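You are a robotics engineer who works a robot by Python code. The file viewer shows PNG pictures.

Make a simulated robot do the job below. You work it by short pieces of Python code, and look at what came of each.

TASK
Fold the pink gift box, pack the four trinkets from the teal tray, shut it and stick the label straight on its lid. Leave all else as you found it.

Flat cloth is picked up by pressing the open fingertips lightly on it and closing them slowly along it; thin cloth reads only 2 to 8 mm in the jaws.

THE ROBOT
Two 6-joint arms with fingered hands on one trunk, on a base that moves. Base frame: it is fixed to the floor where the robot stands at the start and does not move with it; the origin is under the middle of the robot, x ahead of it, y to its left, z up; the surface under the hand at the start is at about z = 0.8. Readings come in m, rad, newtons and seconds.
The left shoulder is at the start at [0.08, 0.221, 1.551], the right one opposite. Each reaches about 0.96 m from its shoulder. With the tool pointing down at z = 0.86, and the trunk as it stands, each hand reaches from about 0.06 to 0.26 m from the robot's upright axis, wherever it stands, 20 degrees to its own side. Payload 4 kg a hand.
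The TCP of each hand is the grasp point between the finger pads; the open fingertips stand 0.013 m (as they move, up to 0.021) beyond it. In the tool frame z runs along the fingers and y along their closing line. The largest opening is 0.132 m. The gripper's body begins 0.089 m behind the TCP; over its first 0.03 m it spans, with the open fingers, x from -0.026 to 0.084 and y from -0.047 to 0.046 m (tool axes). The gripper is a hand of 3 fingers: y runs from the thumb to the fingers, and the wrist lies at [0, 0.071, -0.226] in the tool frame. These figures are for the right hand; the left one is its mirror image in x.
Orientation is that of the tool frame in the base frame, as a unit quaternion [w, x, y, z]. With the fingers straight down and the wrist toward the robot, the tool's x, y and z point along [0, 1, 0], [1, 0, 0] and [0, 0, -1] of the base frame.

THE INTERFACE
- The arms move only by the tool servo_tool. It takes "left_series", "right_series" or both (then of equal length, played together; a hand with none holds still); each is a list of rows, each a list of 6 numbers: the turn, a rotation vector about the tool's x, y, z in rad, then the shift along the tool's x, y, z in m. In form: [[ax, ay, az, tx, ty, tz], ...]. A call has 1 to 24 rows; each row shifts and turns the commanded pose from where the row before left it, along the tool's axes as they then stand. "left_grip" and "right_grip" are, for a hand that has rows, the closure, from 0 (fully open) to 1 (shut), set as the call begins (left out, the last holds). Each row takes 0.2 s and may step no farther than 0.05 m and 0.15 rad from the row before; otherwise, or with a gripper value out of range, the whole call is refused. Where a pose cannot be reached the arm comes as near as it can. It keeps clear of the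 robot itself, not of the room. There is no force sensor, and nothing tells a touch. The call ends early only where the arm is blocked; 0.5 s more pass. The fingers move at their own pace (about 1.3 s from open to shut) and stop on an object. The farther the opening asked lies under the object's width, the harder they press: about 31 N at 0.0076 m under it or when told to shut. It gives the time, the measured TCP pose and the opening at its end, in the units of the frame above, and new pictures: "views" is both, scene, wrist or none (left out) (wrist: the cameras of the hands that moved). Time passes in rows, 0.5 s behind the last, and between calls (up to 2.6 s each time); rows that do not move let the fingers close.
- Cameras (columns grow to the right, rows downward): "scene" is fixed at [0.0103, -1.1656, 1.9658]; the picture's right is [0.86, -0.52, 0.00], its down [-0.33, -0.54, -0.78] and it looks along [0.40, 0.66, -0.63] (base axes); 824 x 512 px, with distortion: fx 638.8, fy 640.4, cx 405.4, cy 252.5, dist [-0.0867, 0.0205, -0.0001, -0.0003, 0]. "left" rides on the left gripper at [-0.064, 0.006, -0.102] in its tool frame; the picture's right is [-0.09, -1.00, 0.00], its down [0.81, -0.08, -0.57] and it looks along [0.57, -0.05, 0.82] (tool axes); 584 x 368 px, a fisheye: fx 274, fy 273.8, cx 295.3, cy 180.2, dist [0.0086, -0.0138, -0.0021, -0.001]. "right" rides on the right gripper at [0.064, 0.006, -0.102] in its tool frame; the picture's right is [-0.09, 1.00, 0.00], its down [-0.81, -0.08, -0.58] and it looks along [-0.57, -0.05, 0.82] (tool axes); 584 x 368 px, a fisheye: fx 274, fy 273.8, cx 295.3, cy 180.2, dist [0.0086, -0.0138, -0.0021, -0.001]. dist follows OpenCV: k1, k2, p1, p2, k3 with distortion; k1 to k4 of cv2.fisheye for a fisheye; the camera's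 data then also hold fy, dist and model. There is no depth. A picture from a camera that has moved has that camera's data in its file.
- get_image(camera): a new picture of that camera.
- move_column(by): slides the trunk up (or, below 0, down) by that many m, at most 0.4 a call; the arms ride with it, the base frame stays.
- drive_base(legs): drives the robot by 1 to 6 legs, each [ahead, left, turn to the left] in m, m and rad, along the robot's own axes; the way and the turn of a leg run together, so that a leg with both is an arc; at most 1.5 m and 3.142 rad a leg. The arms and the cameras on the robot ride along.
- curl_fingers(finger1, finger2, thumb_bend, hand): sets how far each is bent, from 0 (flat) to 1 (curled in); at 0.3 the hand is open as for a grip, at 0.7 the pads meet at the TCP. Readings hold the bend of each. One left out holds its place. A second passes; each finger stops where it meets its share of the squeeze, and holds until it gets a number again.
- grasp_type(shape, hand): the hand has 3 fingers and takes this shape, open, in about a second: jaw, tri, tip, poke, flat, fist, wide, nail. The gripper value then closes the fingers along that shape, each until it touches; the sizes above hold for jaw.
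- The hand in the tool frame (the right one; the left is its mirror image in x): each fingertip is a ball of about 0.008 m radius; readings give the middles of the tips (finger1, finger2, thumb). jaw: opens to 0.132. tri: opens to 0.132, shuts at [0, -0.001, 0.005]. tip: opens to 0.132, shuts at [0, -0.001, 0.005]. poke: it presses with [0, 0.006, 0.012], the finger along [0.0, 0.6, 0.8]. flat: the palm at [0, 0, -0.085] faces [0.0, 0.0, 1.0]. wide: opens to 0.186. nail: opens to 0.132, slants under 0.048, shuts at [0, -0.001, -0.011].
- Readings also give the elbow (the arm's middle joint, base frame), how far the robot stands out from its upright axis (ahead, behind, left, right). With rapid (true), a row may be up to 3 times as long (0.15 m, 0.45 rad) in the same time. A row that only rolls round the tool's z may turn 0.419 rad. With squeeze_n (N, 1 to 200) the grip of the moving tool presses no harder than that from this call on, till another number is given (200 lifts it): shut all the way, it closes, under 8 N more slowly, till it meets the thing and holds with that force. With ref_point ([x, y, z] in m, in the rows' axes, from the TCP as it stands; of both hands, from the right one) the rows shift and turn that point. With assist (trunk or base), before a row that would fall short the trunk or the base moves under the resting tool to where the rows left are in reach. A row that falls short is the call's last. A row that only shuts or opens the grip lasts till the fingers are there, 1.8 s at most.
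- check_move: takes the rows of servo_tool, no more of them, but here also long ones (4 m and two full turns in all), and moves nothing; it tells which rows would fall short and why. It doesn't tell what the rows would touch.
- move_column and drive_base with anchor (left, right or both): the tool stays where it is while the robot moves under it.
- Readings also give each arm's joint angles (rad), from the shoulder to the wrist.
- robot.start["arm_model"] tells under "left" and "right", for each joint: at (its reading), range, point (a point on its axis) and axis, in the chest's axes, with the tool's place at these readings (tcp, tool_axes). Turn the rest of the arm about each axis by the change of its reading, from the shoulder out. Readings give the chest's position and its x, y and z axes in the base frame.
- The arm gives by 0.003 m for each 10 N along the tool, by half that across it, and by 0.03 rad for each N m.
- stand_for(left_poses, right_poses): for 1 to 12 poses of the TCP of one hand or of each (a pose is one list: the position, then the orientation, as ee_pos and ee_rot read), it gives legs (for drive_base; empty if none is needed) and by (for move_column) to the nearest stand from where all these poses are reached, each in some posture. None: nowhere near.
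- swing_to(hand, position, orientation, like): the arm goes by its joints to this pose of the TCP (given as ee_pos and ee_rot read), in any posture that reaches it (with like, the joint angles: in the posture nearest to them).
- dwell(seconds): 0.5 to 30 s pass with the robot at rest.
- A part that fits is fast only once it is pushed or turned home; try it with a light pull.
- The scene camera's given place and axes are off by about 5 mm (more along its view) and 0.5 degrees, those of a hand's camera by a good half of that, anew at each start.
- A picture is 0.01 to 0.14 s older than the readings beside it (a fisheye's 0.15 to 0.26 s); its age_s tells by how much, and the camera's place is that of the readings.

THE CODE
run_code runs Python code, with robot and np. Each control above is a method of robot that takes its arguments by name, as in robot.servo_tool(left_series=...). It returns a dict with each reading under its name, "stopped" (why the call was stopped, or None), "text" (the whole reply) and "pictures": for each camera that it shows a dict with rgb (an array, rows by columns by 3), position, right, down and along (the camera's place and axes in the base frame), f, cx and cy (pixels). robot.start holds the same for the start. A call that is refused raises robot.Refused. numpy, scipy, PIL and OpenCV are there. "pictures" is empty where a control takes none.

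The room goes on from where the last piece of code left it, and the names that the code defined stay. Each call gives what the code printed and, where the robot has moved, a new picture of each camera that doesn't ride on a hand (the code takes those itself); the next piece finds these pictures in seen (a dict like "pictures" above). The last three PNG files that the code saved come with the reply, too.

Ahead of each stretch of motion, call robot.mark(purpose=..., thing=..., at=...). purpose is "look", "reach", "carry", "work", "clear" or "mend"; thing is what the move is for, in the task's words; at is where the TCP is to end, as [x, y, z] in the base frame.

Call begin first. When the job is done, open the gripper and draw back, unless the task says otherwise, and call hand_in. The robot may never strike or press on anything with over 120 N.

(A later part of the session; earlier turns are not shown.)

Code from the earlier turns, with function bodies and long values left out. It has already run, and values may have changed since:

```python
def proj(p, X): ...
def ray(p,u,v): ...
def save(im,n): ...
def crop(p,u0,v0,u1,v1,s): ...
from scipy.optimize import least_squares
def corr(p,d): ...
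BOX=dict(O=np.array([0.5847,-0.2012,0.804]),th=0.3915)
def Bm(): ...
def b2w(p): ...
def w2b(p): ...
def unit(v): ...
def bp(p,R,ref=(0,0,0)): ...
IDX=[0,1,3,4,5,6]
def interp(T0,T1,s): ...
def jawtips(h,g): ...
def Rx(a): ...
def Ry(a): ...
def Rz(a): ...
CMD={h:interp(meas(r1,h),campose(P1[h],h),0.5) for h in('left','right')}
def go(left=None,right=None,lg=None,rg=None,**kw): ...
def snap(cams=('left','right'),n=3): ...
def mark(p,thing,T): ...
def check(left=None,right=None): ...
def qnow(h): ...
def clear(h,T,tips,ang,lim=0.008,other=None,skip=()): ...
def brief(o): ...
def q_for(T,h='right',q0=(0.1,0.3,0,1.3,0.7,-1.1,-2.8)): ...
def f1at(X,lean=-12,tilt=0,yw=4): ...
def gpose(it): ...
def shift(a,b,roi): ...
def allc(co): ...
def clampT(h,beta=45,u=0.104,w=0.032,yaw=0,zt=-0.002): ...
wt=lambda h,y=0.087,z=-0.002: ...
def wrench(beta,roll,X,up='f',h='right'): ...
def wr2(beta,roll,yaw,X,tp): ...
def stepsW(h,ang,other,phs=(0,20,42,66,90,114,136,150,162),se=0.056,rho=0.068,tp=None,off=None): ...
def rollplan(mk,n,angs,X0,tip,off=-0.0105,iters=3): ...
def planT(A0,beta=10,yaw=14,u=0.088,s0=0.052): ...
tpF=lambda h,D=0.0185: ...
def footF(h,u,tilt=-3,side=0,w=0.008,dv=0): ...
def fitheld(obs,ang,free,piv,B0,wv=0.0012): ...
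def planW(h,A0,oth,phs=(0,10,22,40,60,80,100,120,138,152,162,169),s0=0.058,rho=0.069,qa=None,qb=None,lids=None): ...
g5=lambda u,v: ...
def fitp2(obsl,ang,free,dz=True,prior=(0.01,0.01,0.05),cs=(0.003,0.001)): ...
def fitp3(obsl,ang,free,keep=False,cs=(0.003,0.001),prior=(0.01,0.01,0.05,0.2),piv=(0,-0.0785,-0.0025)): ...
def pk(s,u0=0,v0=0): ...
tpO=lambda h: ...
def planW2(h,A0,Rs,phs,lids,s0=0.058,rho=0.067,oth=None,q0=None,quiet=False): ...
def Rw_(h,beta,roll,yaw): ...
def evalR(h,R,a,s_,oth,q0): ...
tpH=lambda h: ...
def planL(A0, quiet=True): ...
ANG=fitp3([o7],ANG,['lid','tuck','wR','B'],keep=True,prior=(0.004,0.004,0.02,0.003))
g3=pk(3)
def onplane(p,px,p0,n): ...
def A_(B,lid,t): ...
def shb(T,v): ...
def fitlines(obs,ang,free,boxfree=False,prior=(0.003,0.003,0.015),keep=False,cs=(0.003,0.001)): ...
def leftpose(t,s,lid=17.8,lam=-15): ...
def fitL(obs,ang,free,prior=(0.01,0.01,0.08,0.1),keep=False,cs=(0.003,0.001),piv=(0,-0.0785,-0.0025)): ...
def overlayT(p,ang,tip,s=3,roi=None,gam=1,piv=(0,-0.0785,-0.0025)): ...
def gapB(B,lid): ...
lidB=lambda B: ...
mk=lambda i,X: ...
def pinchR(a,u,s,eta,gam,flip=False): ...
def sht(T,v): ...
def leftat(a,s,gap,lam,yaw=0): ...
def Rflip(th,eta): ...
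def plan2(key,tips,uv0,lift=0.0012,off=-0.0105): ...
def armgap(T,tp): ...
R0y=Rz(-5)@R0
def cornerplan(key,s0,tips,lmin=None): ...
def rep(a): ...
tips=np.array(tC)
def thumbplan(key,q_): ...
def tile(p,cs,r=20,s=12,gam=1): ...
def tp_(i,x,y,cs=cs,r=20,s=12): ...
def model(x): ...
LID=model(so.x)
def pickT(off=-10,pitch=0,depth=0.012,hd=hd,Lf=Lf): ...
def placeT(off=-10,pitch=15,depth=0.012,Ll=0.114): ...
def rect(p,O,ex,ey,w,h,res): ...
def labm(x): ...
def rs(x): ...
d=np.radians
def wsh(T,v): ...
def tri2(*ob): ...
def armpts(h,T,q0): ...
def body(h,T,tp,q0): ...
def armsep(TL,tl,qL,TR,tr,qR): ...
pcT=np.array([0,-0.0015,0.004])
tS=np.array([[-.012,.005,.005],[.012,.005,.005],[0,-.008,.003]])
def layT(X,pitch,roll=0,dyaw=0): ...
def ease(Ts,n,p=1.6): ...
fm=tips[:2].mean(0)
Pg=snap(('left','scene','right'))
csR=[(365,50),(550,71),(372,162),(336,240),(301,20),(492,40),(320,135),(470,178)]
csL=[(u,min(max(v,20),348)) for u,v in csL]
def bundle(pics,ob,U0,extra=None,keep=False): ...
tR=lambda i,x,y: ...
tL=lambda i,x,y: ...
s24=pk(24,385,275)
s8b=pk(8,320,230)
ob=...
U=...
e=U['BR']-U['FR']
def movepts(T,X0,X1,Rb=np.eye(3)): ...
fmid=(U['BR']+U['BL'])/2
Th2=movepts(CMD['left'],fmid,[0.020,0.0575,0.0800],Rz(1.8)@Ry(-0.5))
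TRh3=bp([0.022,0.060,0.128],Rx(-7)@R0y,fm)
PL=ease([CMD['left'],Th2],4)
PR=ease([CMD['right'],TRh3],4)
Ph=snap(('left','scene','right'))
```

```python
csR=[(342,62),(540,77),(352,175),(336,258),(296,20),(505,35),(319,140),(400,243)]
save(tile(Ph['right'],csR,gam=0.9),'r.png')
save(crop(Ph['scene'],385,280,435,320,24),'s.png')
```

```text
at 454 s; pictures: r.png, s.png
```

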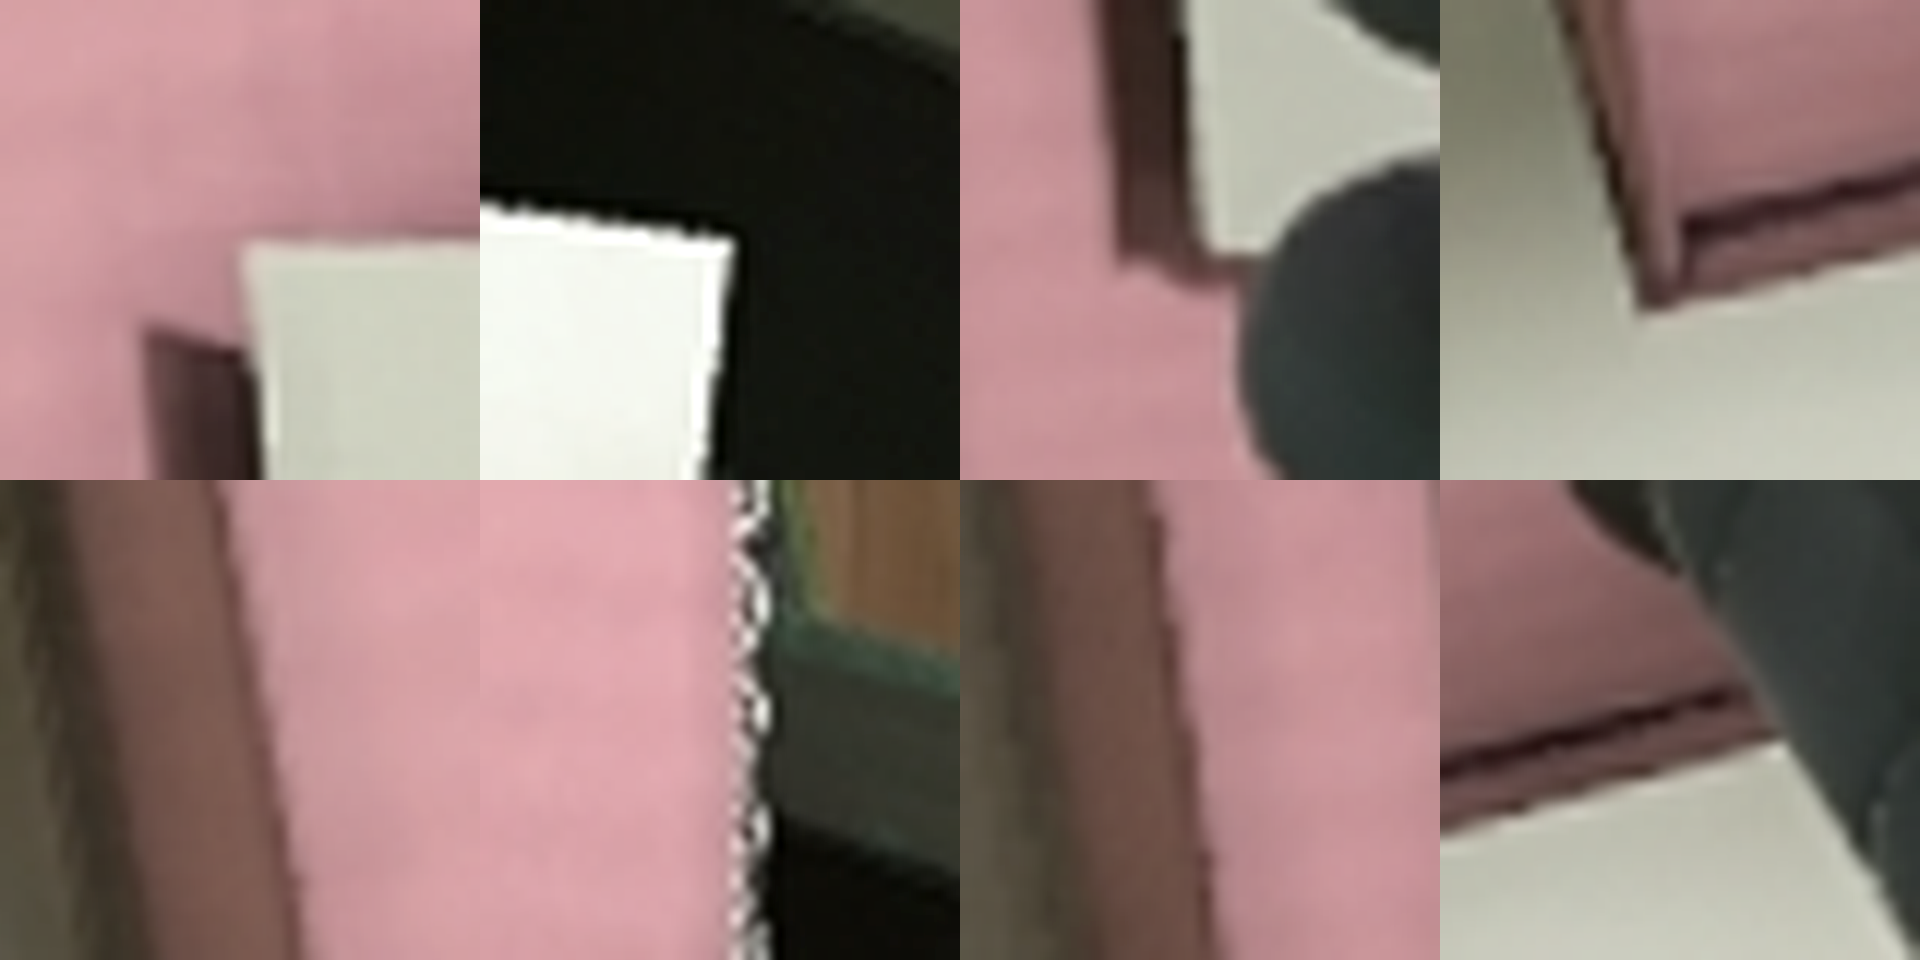

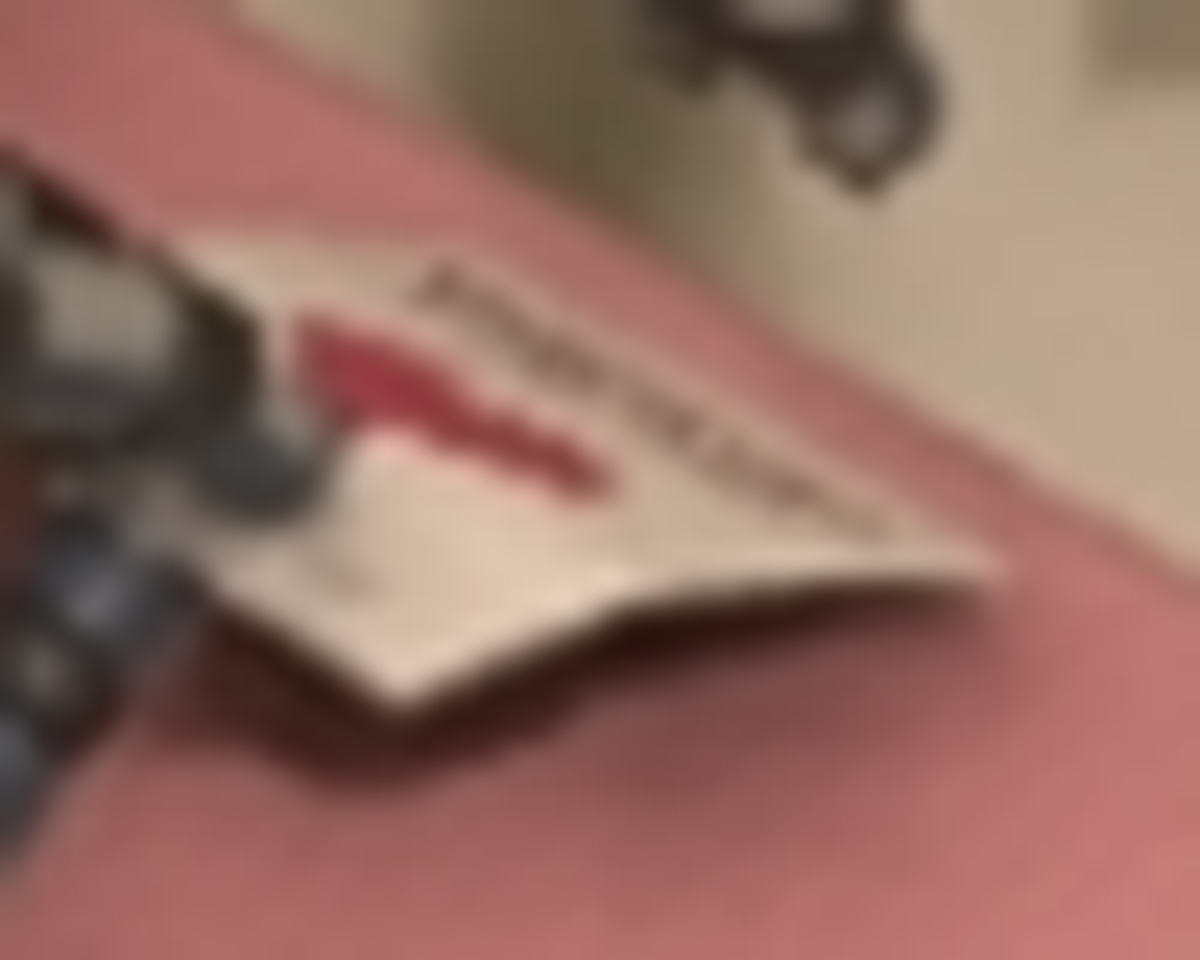

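```python
s24=pk(24,385,280)
ob=[(0,'BR',tR(0,240,243)),(0,'FR',tR(1,737,240)),(0,'BL',tR(2,1208,255)),(0,'lBL',tR(3,1683,220)),(0,'wBL',tR(3,1643,310)),(0,('lBL','lFL'),tR(7,1700,695)),
(0,('lBR','lBL'),tR(4,260,700)),(0,('lBR','lBL'),tR(6,1188,720)),(0,('lFR','lFL'),tR(5,725,720)),
(1,'BR',g3(1075,226)),(1,'FR',g3(982,218)),(1,'lBR',g3(1118,50)),(1,'wBR',g3(1118,19)),(1,'lFR',g3(1598,41)),
(2,'FR',s24(402,722)),(2,'BR',s24(1025,585)),(2,'BL',s24(465,232)),(2,'bFR',s8b(730,1126)),(2,'bBR',s8b(1047,843)),(2,'wBR',s8b(1062,670)),(2,'lFR',s8b(708,925)),(2,'lBR',s8b(1024,660))]
U=bundle([Ph['right'],Ph['left'],Ph['scene']],ob,dict(BR=[0.058,0.057,0.08],BL=[-0.019,0.057,0.08],FR=[0.058,-0.045,0.135]),extra=lambda m:[(np.linalg.norm(m['BR']-m['BL'])-0.0772)/0.001])
e=U['BR']-U['BL'];print('far edge yaw',np.degrees(np.arctan2(e[1],e[0])),'roll',np.degrees(np.arctan2(e[2],e[0])),'len',np.linalg.norm(e),'mid',(U['BR']+U['BL'])/2)
e=U['BR']-U['FR'];print('right edge yaw',np.degrees(np.arctan2(-e[0],e[1])),np.linalg.norm(e))
```

```text
box moved [0.5 1.4 0. ] th 17.98 res [ 0.2  0.6  0.3  0.7  1.   0.5  0.5  1.2 -0.8  0.8  0.2  1.8  0.3  0.2  0.8  0.3  1.1  0.8  0.8  0.3  0.3  0.4]
{'BR': [0.0592, 0.0561, 0.0808], 'BL': [-0.017, 0.0569, 0.0816], 'FR': [0.0589, -0.0419, 0.1365]}
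far edge yaw -0.5894581873276852 roll -0.5871451430838833 len 0.0762190625473655 mid [0.0211 0.0565 0.0812]
right edge yaw -0.19710366048032513 0.1127037573298394
at 454 s; pictures: none, as the robot has not moved
```

```python
fmid=(U['BR']+U['BL'])/2
Tt=movepts(CMD['left'],fmid,[0.020,0.0577,0.0726],Rz(0.3))
pin0=w2b(Tt[:3,3]+Tt[:3,:3]@pcT);print(pin0)
lay=[interp(CMD['left'],Tt,0.5),Tt]
for dv,dw,dp in((-0.0012,-0.003,3),(-0.0026,-0.006,6.5),(-0.004,-0.009,10),(-0.005,-0.011,12.5)):
    lay.append(movepts(Tt,pin0,pin0+[0,dv,dw],Rx(-dp)))
TRp=lambda w,v=0.043,u=0.021:bp([u,v,w],Rx(-7)@R0y,fm)
PR=[CMD['right']]*2+ease([CMD['right'],TRp(0.097)],5);lay.append(lay[-1])
for A_l,A_r in zip(lay,PR):
    print(w2b(A_l[:3,3]+A_l[:3,:3]@pcT).round(4),brief(clear('left',A_l,tS,ANG,0.03)),armsep(A_l,tS,qnow('left')[IDX],A_r,tips,qnow('right')[IDX])[:3],brief(clear('right',A_r,tips,ANG,0.02)))
check(left=lay,right=PR)
```

```text
[ 0.0158 -0.0239  0.1181]
[ 0.0162 -0.0245  0.1224] F:th_1=7@None lid:th_1=5@None tuck:th_1=5@None (61, 'f2_tip', 'f2_2') clear
[ 0.0158 -0.0239  0.1181] F:th_1=3@None lid:th_1=1@None tuck:th_1=1@None (62, 'f2_tip', 'f2_2') clear
[ 0.0158 -0.0251  0.1151] F:th_1=3@None lid:th_1=2@None tuck:th_1=2@None (57, 'fore', 'fore') clear
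[ 0.0158 -0.0265  0.1121] F:th_1=4@None lid:th_1=3@None tuck:th_1=3@None (46, 'fore', 'fore') clear
[ 0.0158 -0.0279  0.1091] F:th_1=5@None lid:th_1=4@None tuck:th_1=4@None (36, 'fore', 'fore') clear
[ 0.0158 -0.0289  0.1071] F:th_1=6@None lid:th_1=5@None tuck:th_1=5@None (28, 'fore', 'fore') lid:f1_tip=19@None
[ 0.0158 -0.0289  0.1071] F:th_1=6@None lid:th_1=5@None tuck:th_1=5@None (26, 'fore', 'fore') lid:f1_tip=14@None
every row is in reach
left fingertips at the last pose, as now bent (base frame): [[0.575, -0.218, 0.922], [0.57, -0.195, 0.92], [0.566, -0.21, 0.909]]
right fingertips at the last pose, as now bent (base frame): [[0.643, -0.202, 0.904], [0.638, -0.179, 0.904], [0.71, -0.174, 0.896]]
at 454 s; pictures: scene
```

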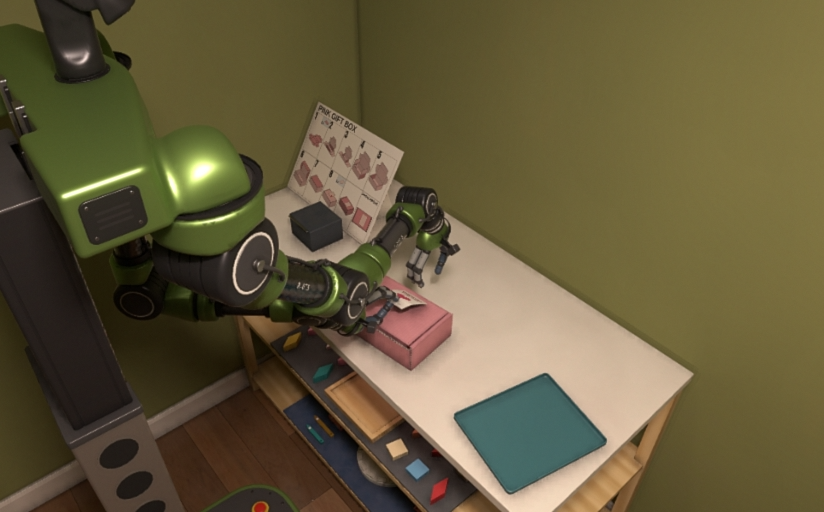

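```python
Tt=movepts(CMD['left'],fmid,[0.020,0.0577,0.0728],Rz(0.3)@Rx(-3))
pin1=w2b(Tt[:3,3]+Tt[:3,:3]@pcT);print(pin1)
lay=[interp(CMD['left'],Tt,0.5),Tt]
for s_,dp in((0.27,2.5),(0.55,5),(0.8,7.5),(1,9.5)):
    X=pin1+s_*(pin0+[0,-0.005,-0.011]-pin1)+[0,-0.002*s_*(1-s_),0]
    lay.append(movepts(Tt,pin1,X,Rx(-dp)))
lay.append(lay[-1])
for A_l in lay: print(w2b(A_l[:3,3]+A_l[:3,:3]@pcT).round(4),brief(clear('left',A_l,tS,ANG,0.03)))
mark('work','label',lay[-1])
go(left=lay,right=PR)
Pi=snap(('left','scene','right'))
save(crop(Pi['left'],0,0,584,368,3),'l.png')
save(crop(Pi['right'],0,0,584,368,3),'r.png')
save(crop(Pi['scene'],320,230,470,380,8),'s.png')
```

```text
[ 0.0158 -0.0214  0.1225]
[ 0.0161 -0.0233  0.1246] F:th_1=11@None lid:th_1=8@None tuck:th_1=8@None
[ 0.0158 -0.0214  0.1225] F:th_1=11@None lid:th_1=8@None tuck:th_1=8@None
[ 0.0158 -0.0238  0.1183] F:th_1=9@None lid:th_1=7@None tuck:th_1=7@None
[ 0.0158 -0.026   0.114 ] F:th_1=7@None lid:th_1=6@None tuck:th_1=6@None
[ 0.0158 -0.0277  0.1102] F:th_1=6@None lid:th_1=5@None tuck:th_1=5@None
[ 0.0158 -0.0289  0.1071] F:th_1=6@None lid:th_1=5@None tuck:th_1=5@None
[ 0.0158 -0.0289  0.1071] F:th_1=6@None lid:th_1=5@None tuck:th_1=5@None
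left t 455.7 tcp [ 0.0149 -0.0343  0.113 ] err mm [-0.2 -2.3  3.1] deg [-0.2 -0.3 -0.1] gap 0.0 q [-0.62 -0.12  1.74 -0.23 -1.16  0.79] 
   tips tool [[-12.0, 4.8, 4.9], [11.8, 5.0, 4.8], [-0.1, -8.0, 4.2]] box [[26.9, -29.1, 117.5], [3.5, -26.9, 114.0], [16.5, -33.5, 104.1]]
right t 455.7 tcp [0.0236 0.0775 0.0977] err mm [-0.3 -1.1  0. ] deg [ 0.  -0.1  0.2] gap 0.0556 q [-0.44  0.59  1.   -0.22 -1.04 -2.74] 
   tips tool [[11.7, 34.7, 4.7], [-12.4, 35.4, 4.9], [-1.0, -37.1, 3.5]] box [[32.4, 41.6, 97.4], [8.3, 42.9, 97.0], [25.7, 113.9, 89.7]]
at 456 s; pictures: scene, l.png, r.png, s.png
```

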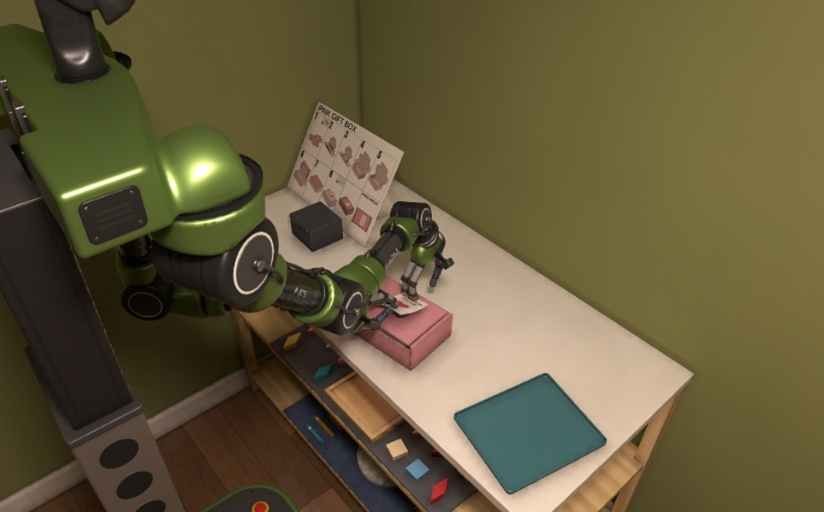

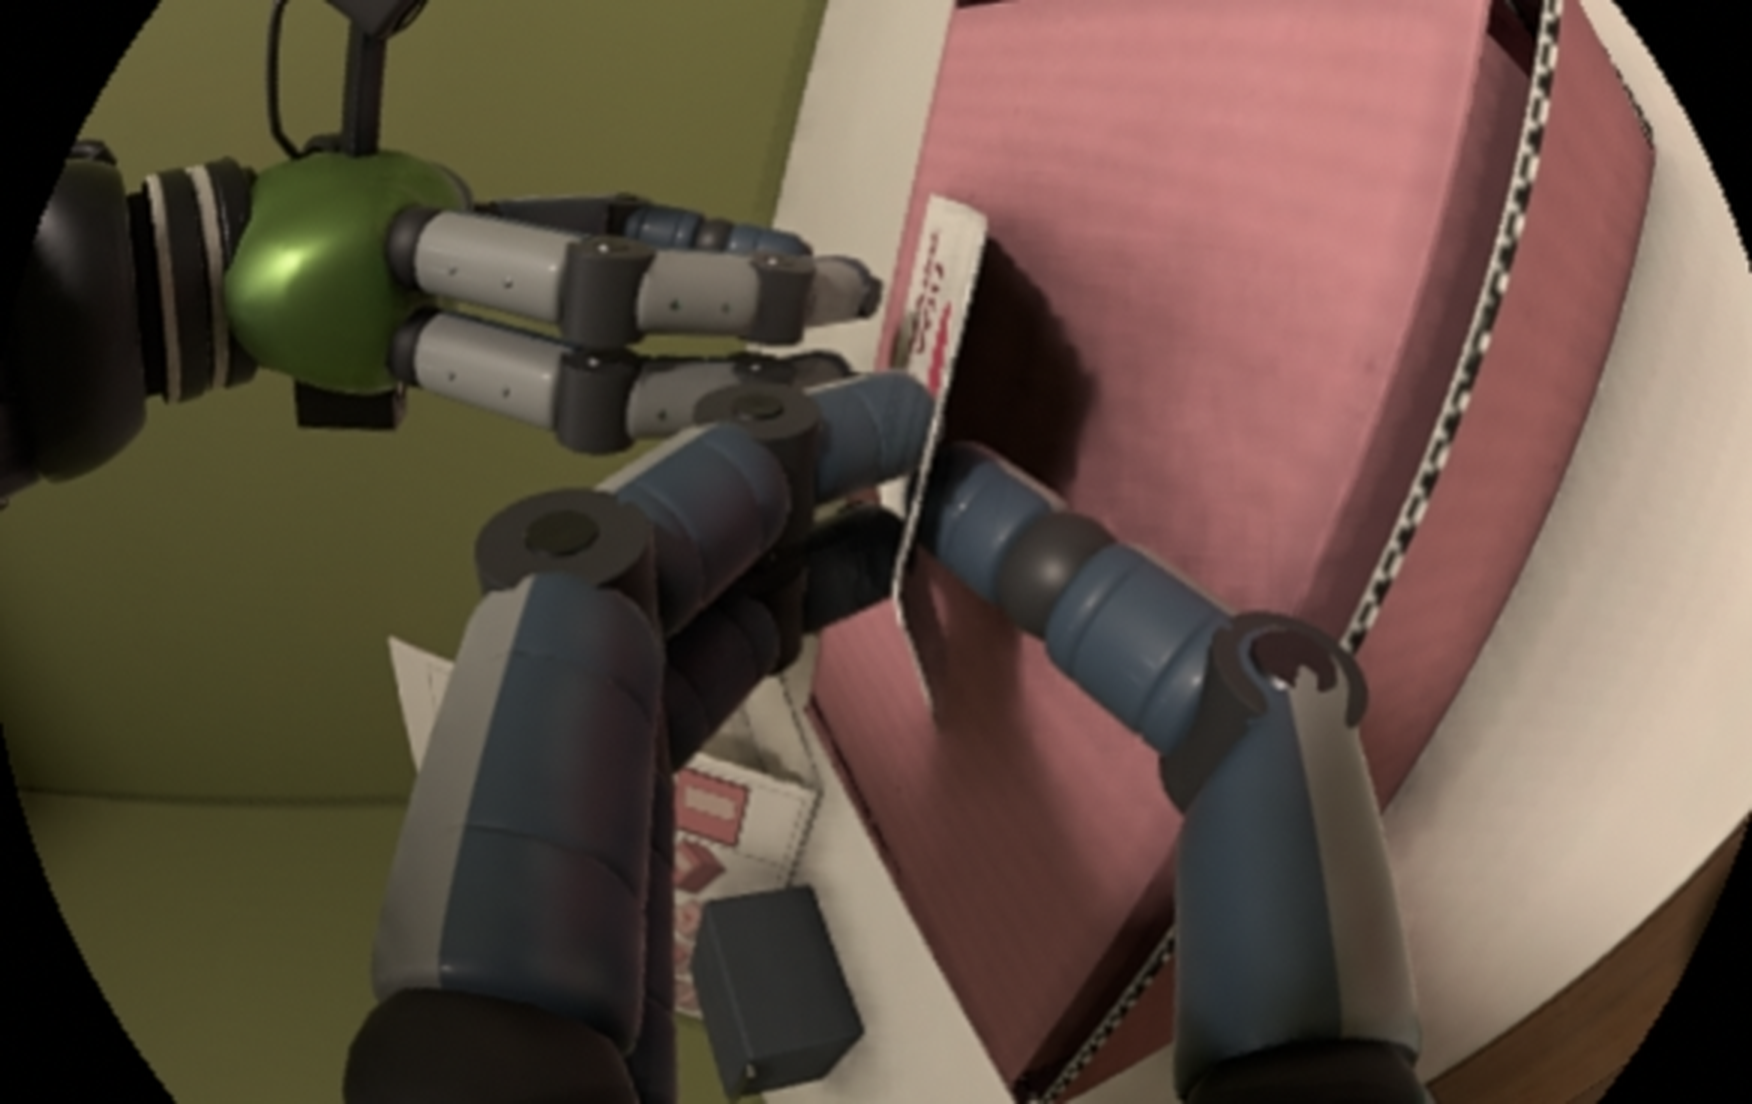

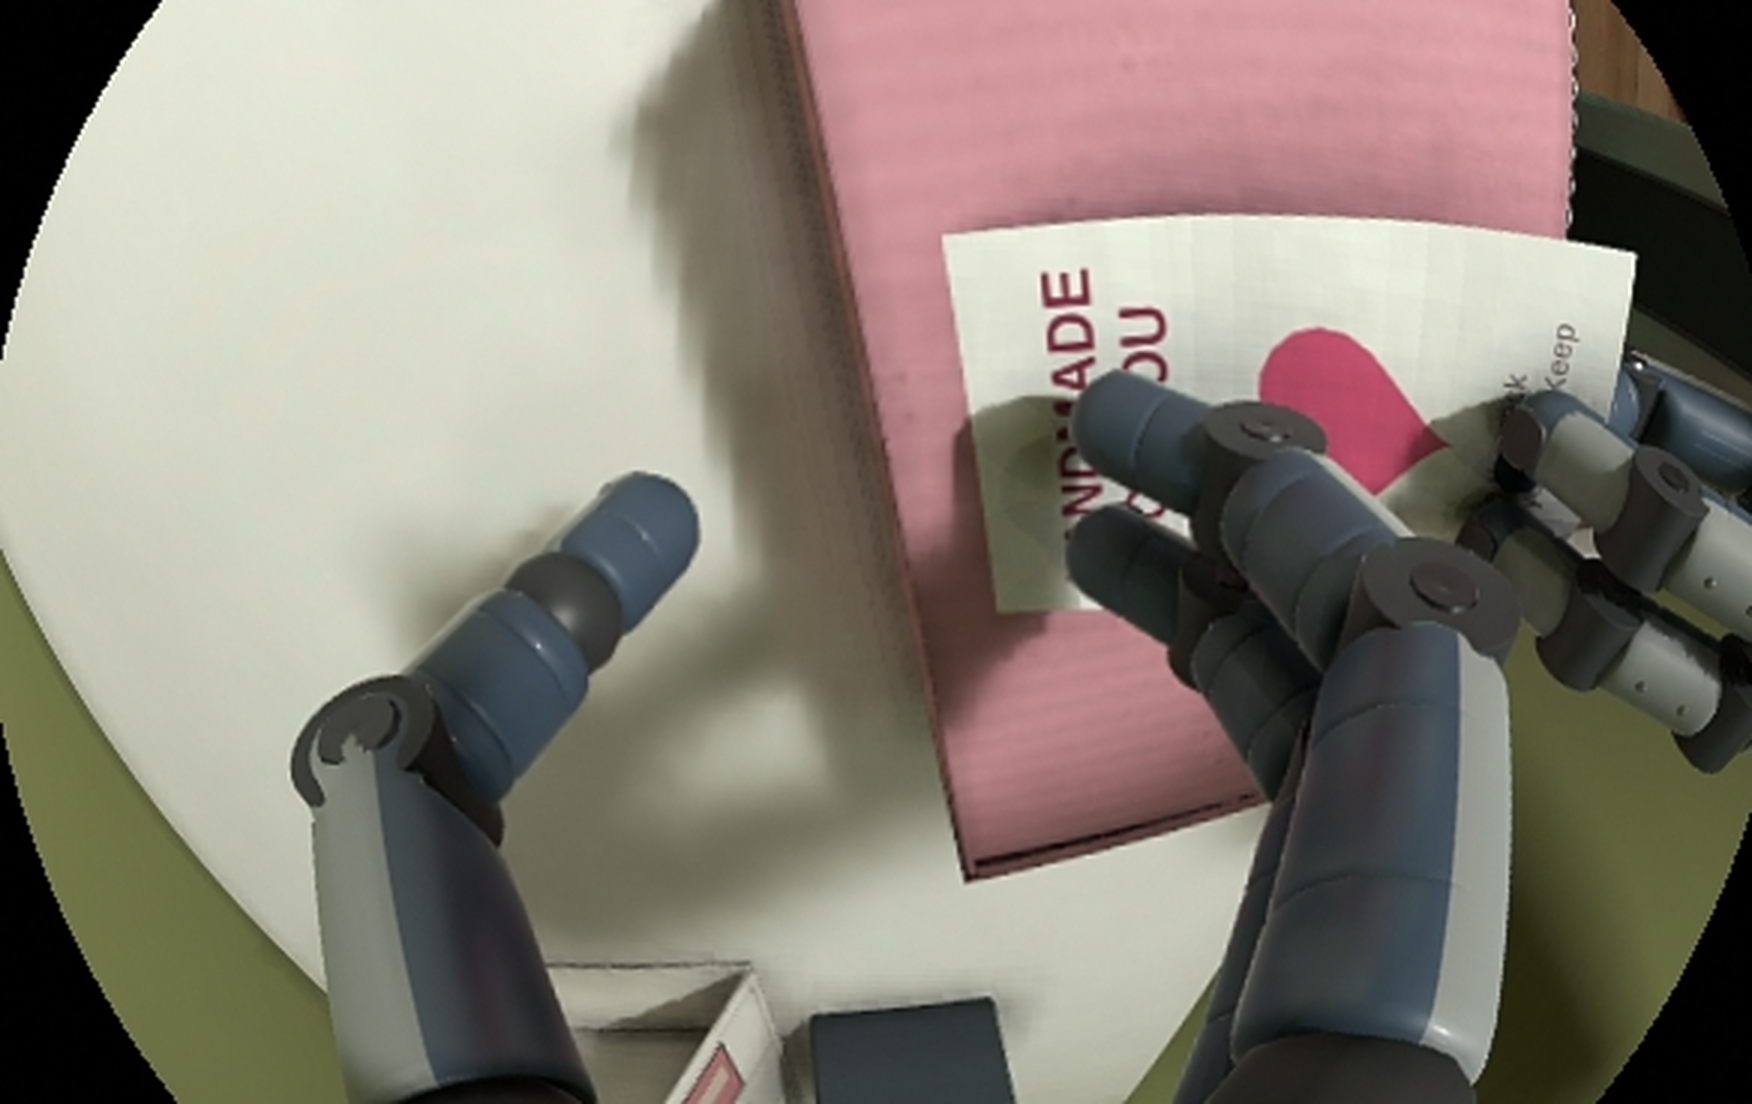

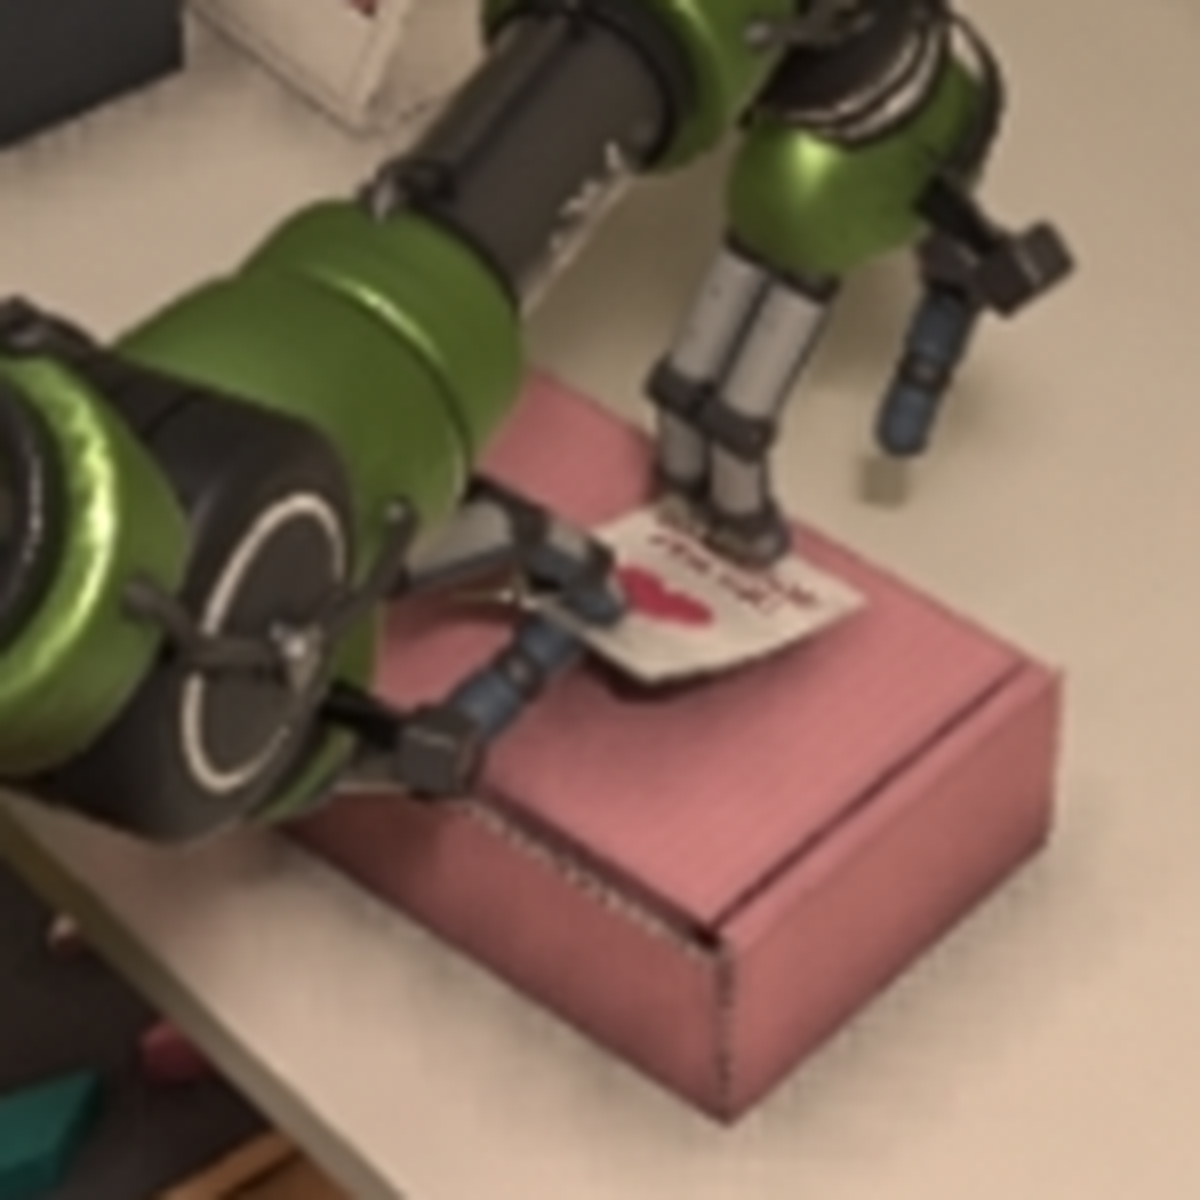

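```python
ob=[(0,'BR',g3(942,235)),(0,'FR',g3(1637,254)),(0,'BL',g3(998,610)),(0,'lBL',g3(975,859)),(0,'wBL',g3(965,883)),(0,('lBL','lFL'),g3(1200,806)),
(0,('lBR','lBL'),g3(798,20)),(0,('lBR','lBL'),g3(884,420)),(0,('lFR','lFL'),g3(1567,100)),
(1,'BR',g3(932,195)),(1,'FR',g3(984,215)),(1,'lBR',g3(956,7)),(1,('lFR','lFL'),g3(1400,350)),(1,'lBL',g3(815,693)),(1,'lFL',g3(1018,1075)),
(2,'FR',s8b(652,685)),(2,'BR',s8b(870,597)),(2,'bFR',s8b(730,1126)),(2,'bBR',s8b(1047,843)),(2,'wBR',s8b(1062,670)),(2,'lFR',s8b(708,925)),(2,'lBR',s8b(1024,660))]
U=bundle([Pi['right'],Pi['left'],Pi['scene']],ob,dict(BR=[0.058,0.057,0.074],BL=[-0.019,0.057,0.074],FR=[0.058,-0.045,0.12]),extra=lambda m:[(np.linalg.norm(m['BR']-m['BL'])-0.0768)/0.001,(m['BL'][2]-m['BR'][2])/0.0005])
e=U['BR']-U['BL'];print('far edge yaw',np.degrees(np.arctan2(e[1],e[0])),'len',np.linalg.norm(e),'mid',(U['BR']+U['BL'])/2)
e=U['BR']-U['FR'];print('right edge yaw',np.degrees(np.arctan2(-e[0],e[1])),np.linalg.norm(e))
def toprect(p,w=0.0735,res=0.0003): return rect(p,b2w(np.array([-0.135,-0.1,w])),Bm()[:,0],Bm()[:,1],0.27,0.2,res)
save(toprect(Pi['right']),'t.png')
```

```text
box moved [ 0.1 -0.3  0. ] th 18.04 res [ 0.3  0.9  0.3  0.8  0.4  0.2  0.7  0.2 -0.5  1.6  0.4  0.7 -0.1  1.2  1.2  0.7  1.1  0.9  0.8  0.3  0.5  0.3]
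{'BR': [0.0576, 0.0603, 0.074], 'BL': [-0.018, 0.0599, 0.0738], 'FR': [0.0585, -0.0431, 0.119]}
far edge yaw 0.2942374962506716 len 0.07561263770766452 mid [0.0198 0.0601 0.0739]
right edge yaw 0.5131446228877323 0.11273126863067215
at 456 s; pictures: t.png
```

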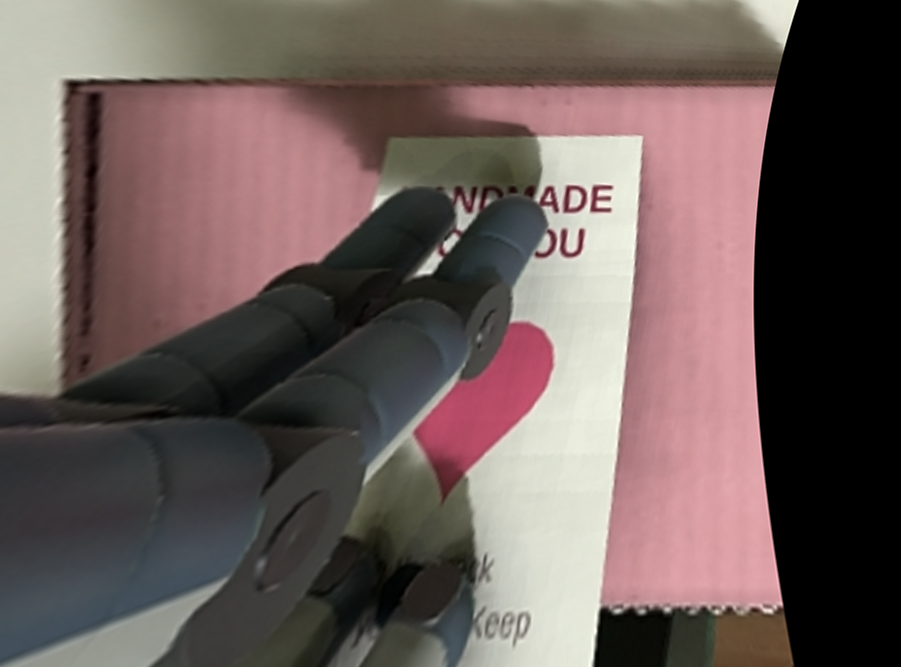

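```python
PR=[TRp(0.090,0.046),TRp(0.085,0.047),TRp(0.0815,0.047),TRp(0.079,0.047)]
mark('work','label',PR[-1])
go(right=PR)
Pj=snap(('left','scene','right'))
save(crop(Pj['left'],150,0,450,300,4),'l.png')
save(crop(Pj['right'],0,0,584,368,3),'r.png')
save(crop(Pj['scene'],320,230,470,380,8),'s.png')
```

```text
right t 456.9 tcp [0.0241 0.0842 0.083 ] err mm [0.3 1.6 3.3] deg [-0.2  0.1  0.2] gap 0.0566 q [-0.44  0.62  0.9  -0.23 -0.98 -2.73] 
   tips tool [[11.7, 34.7, 4.7], [-12.5, 36.8, 5.4], [-1.0, -37.1, 3.5]] box [[32.9, 48.3, 82.8], [8.6, 48.1, 82.1], [26.2, 120.5, 74.9]]
at 457 s; pictures: scene, l.png, r.png, s.png
```

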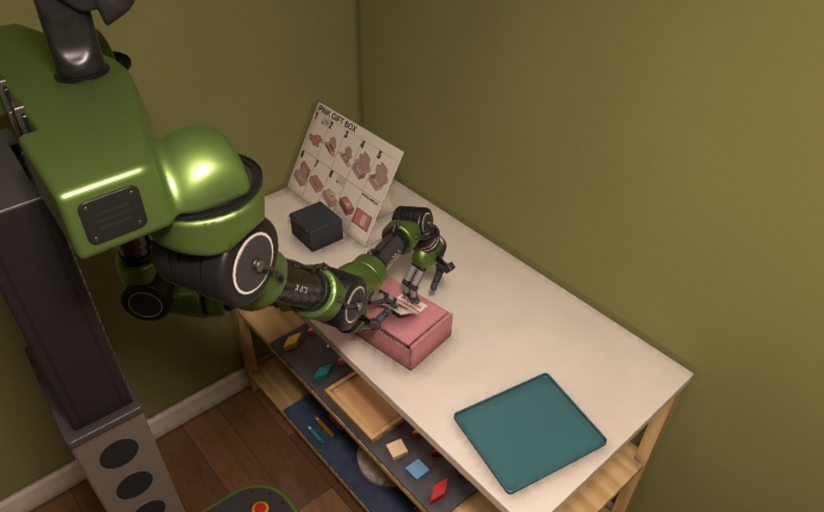

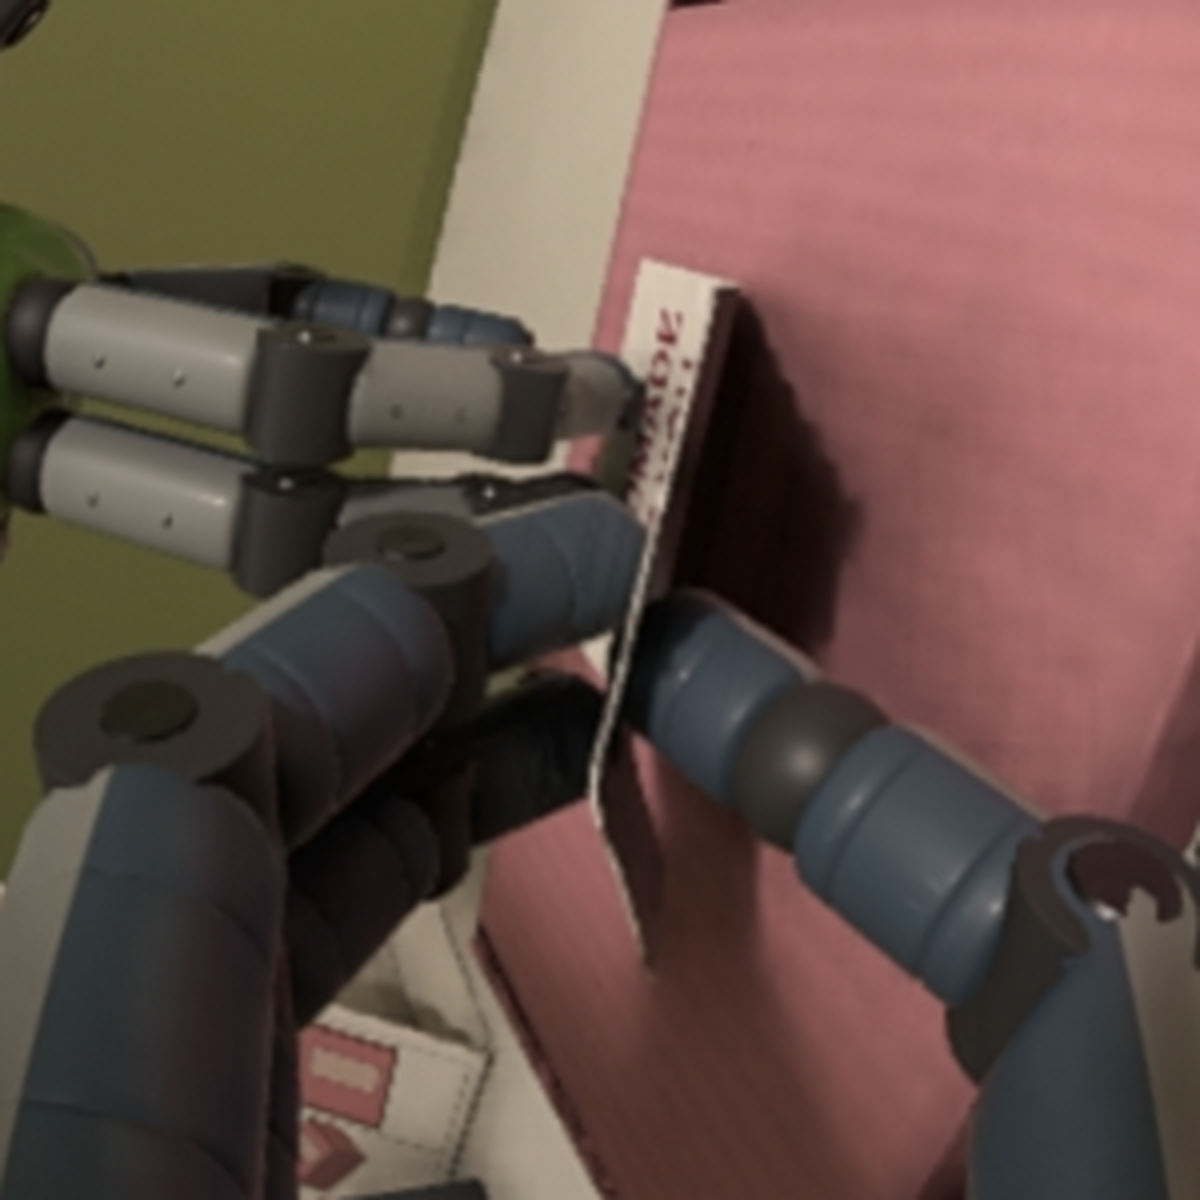

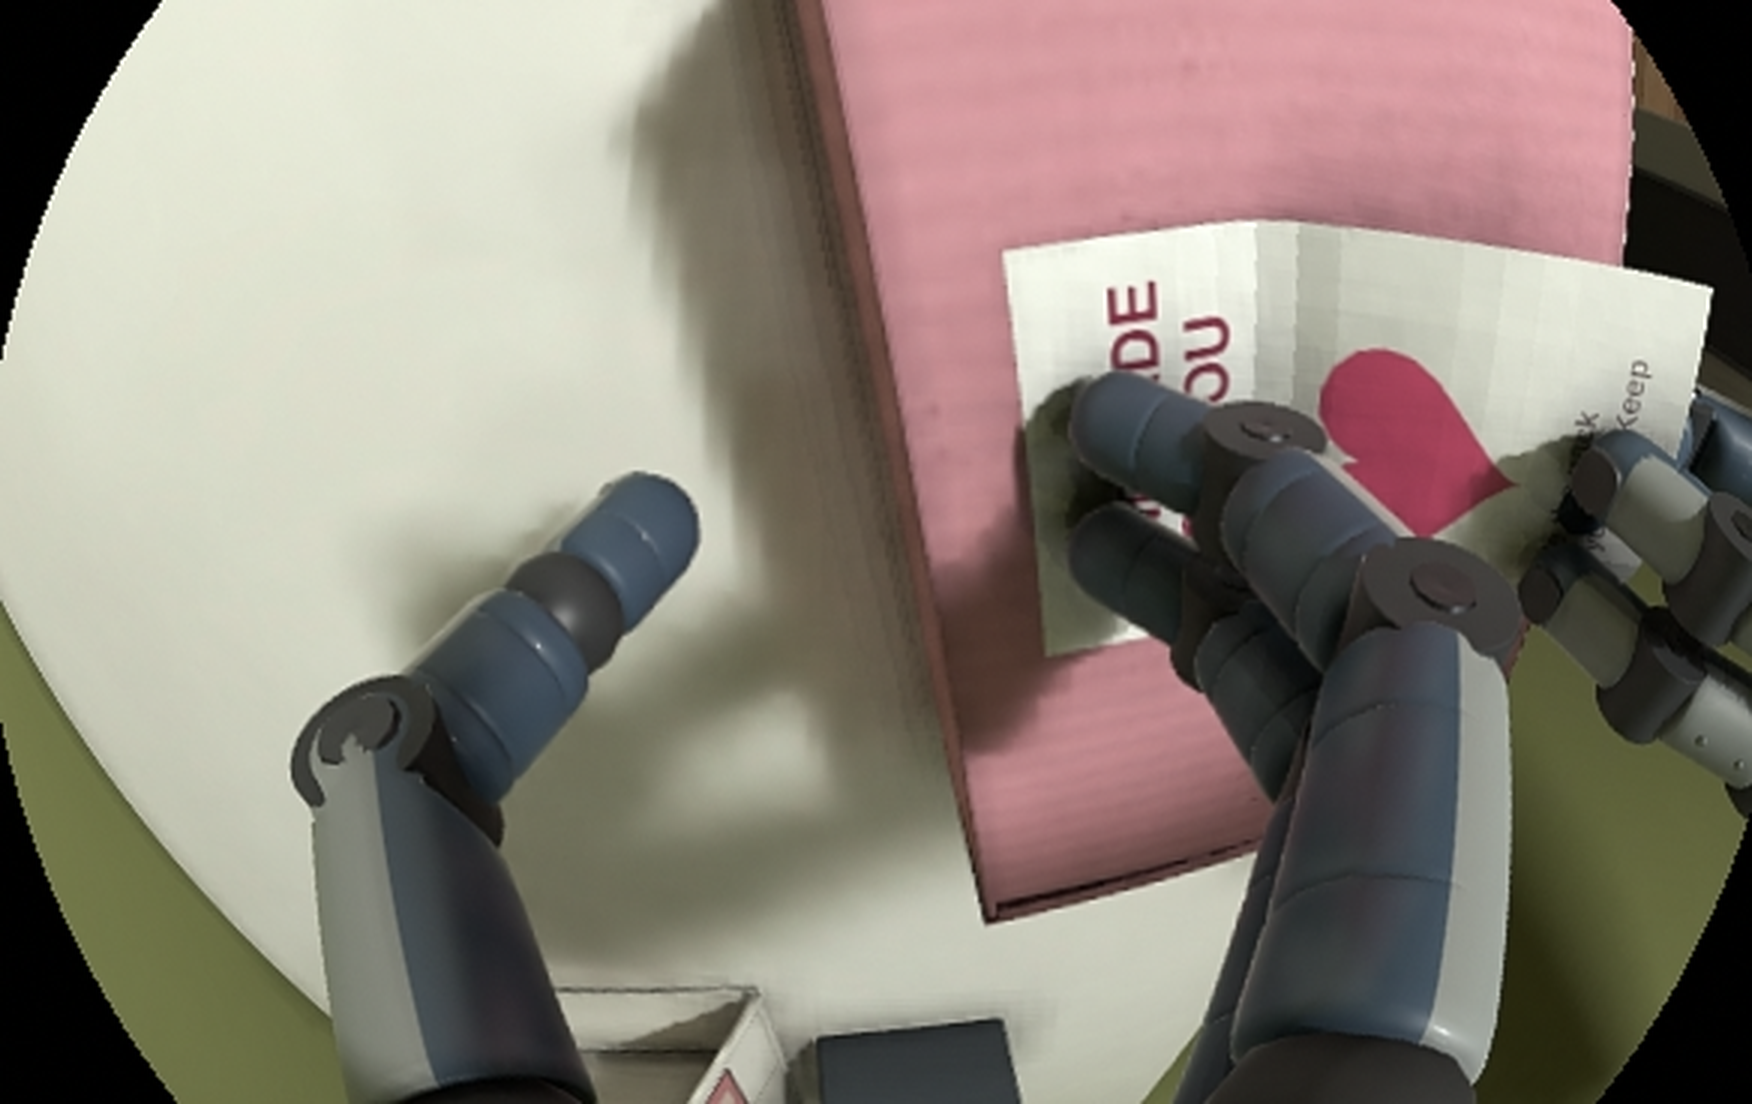

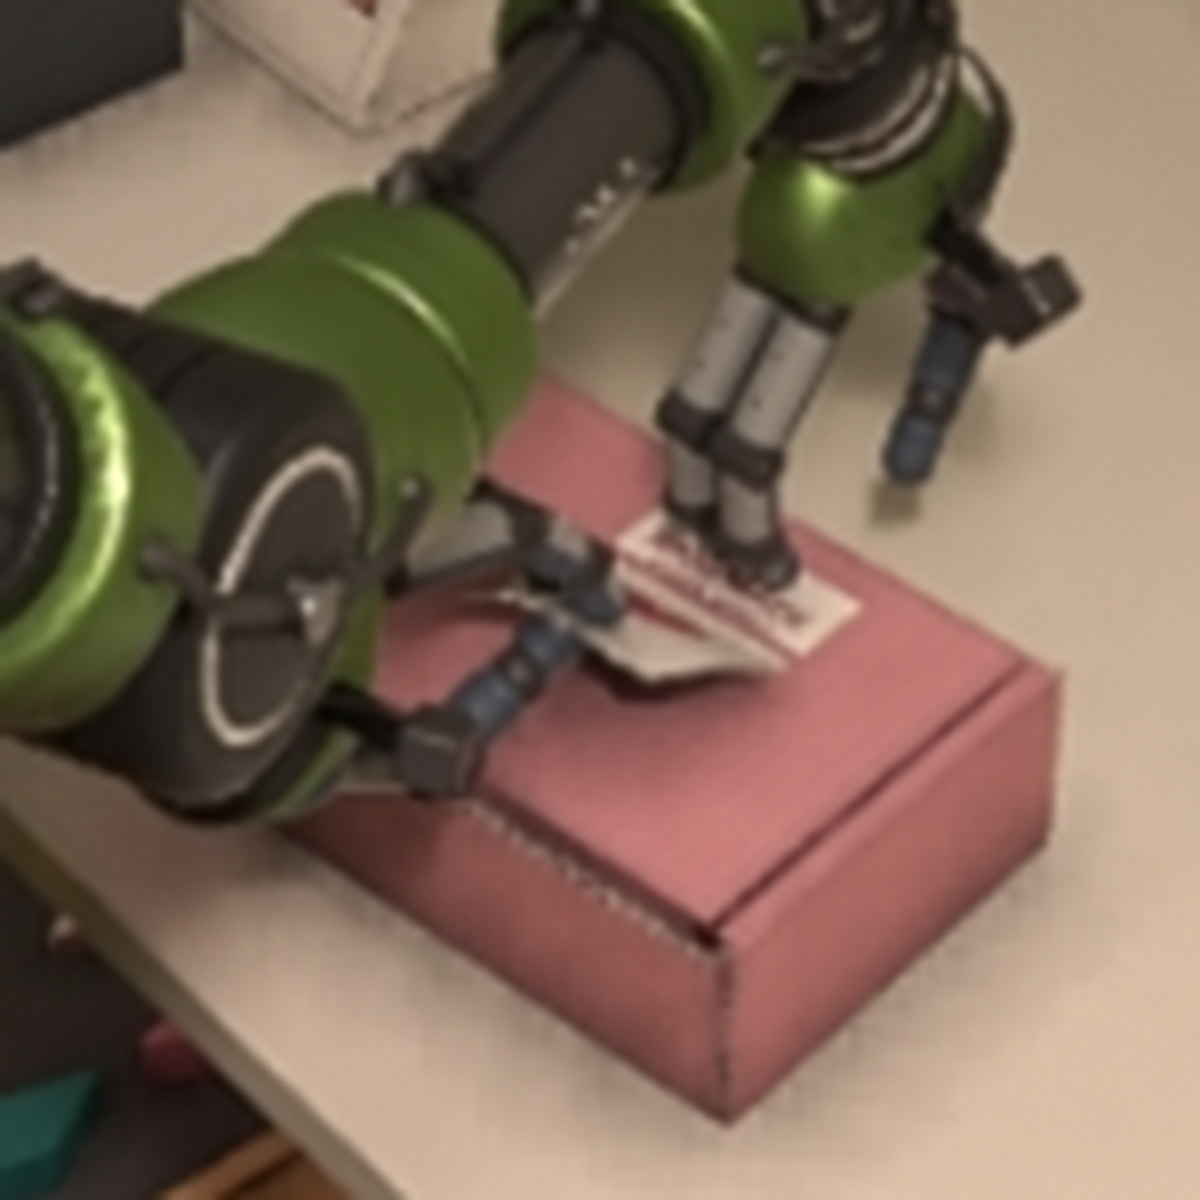

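```python
gO=0.89;tO=jawtips('left',gO)
T0=CMD['left'].copy();zl=T0[:3,2];hb=Bm()[:,1]
back=unit(-hb*np.cos(d(20))+np.array([0,0,np.sin(d(20))]))
Ta=wsh(T0,back*0.020+[0,0,0.002]);Tb=wsh(T0,back*0.042+[0,0,0.003])
qL=qnow('left')[IDX]
RP=lambda u,v,w,lam=3:bp([u,v,w],Rx(lam)@R0y,fm)
for X,pit,dy in(([-0.15,-0.075,0.17],35,0),([-0.17,-0.06,0.18],40,0),([-0.19,-0.07,0.17],38,0),([-0.16,-0.08,0.16],35,-15),([-0.2,-0.06,0.19],45,-15)):
    Te=layT(X,pit,0,dy)
    print(X,pit,dy,[armsep(Te,tO,qL,RP(u,v,0.08),tips,qnow('right')[IDX])[:3] for u,v in((0,-0.04),(0,0.04))],q_for(Te,'left',qL)[0].round(2))
print(q_for(Tb,'left',qL)[0].round(2))
```

```text
[-0.15, -0.075, 0.17] 35 0 [(59, 'cam', 'fore'), (98, 'cam', 'fore')] [-0.14 -0.35  2.24  0.06 -1.6   0.19]
[-0.17, -0.06, 0.18] 40 0 [(63, 'cam', 'fore'), (97, 'cam', 'fore')] [-0.03 -0.26  2.24  0.1  -1.78  0.11]
[-0.19, -0.07, 0.17] 38 0 [(89, 'cam', 'fore'), (123, 'cam', 'fore')] [ 0.04 -0.33  2.24  0.11 -1.69  0.04]
[-0.16, -0.08, 0.16] 35 -15 [(99, 'cam', 'fore'), (127, 'f1_1', 'fore')] [ 0.06 -0.36  2.21  0.17 -1.62 -0.24]
[-0.2, -0.06, 0.19] 45 -15 [(108, 'cam', 'fore'), (137, 'cam', 'fore')] [ 0.18 -0.17  2.22  0.17 -2.   -0.31]
[-0.71 -0.19  1.86 -0.27 -1.22  0.87]
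at 457 s; pictures: none, as the robot has not moved
```

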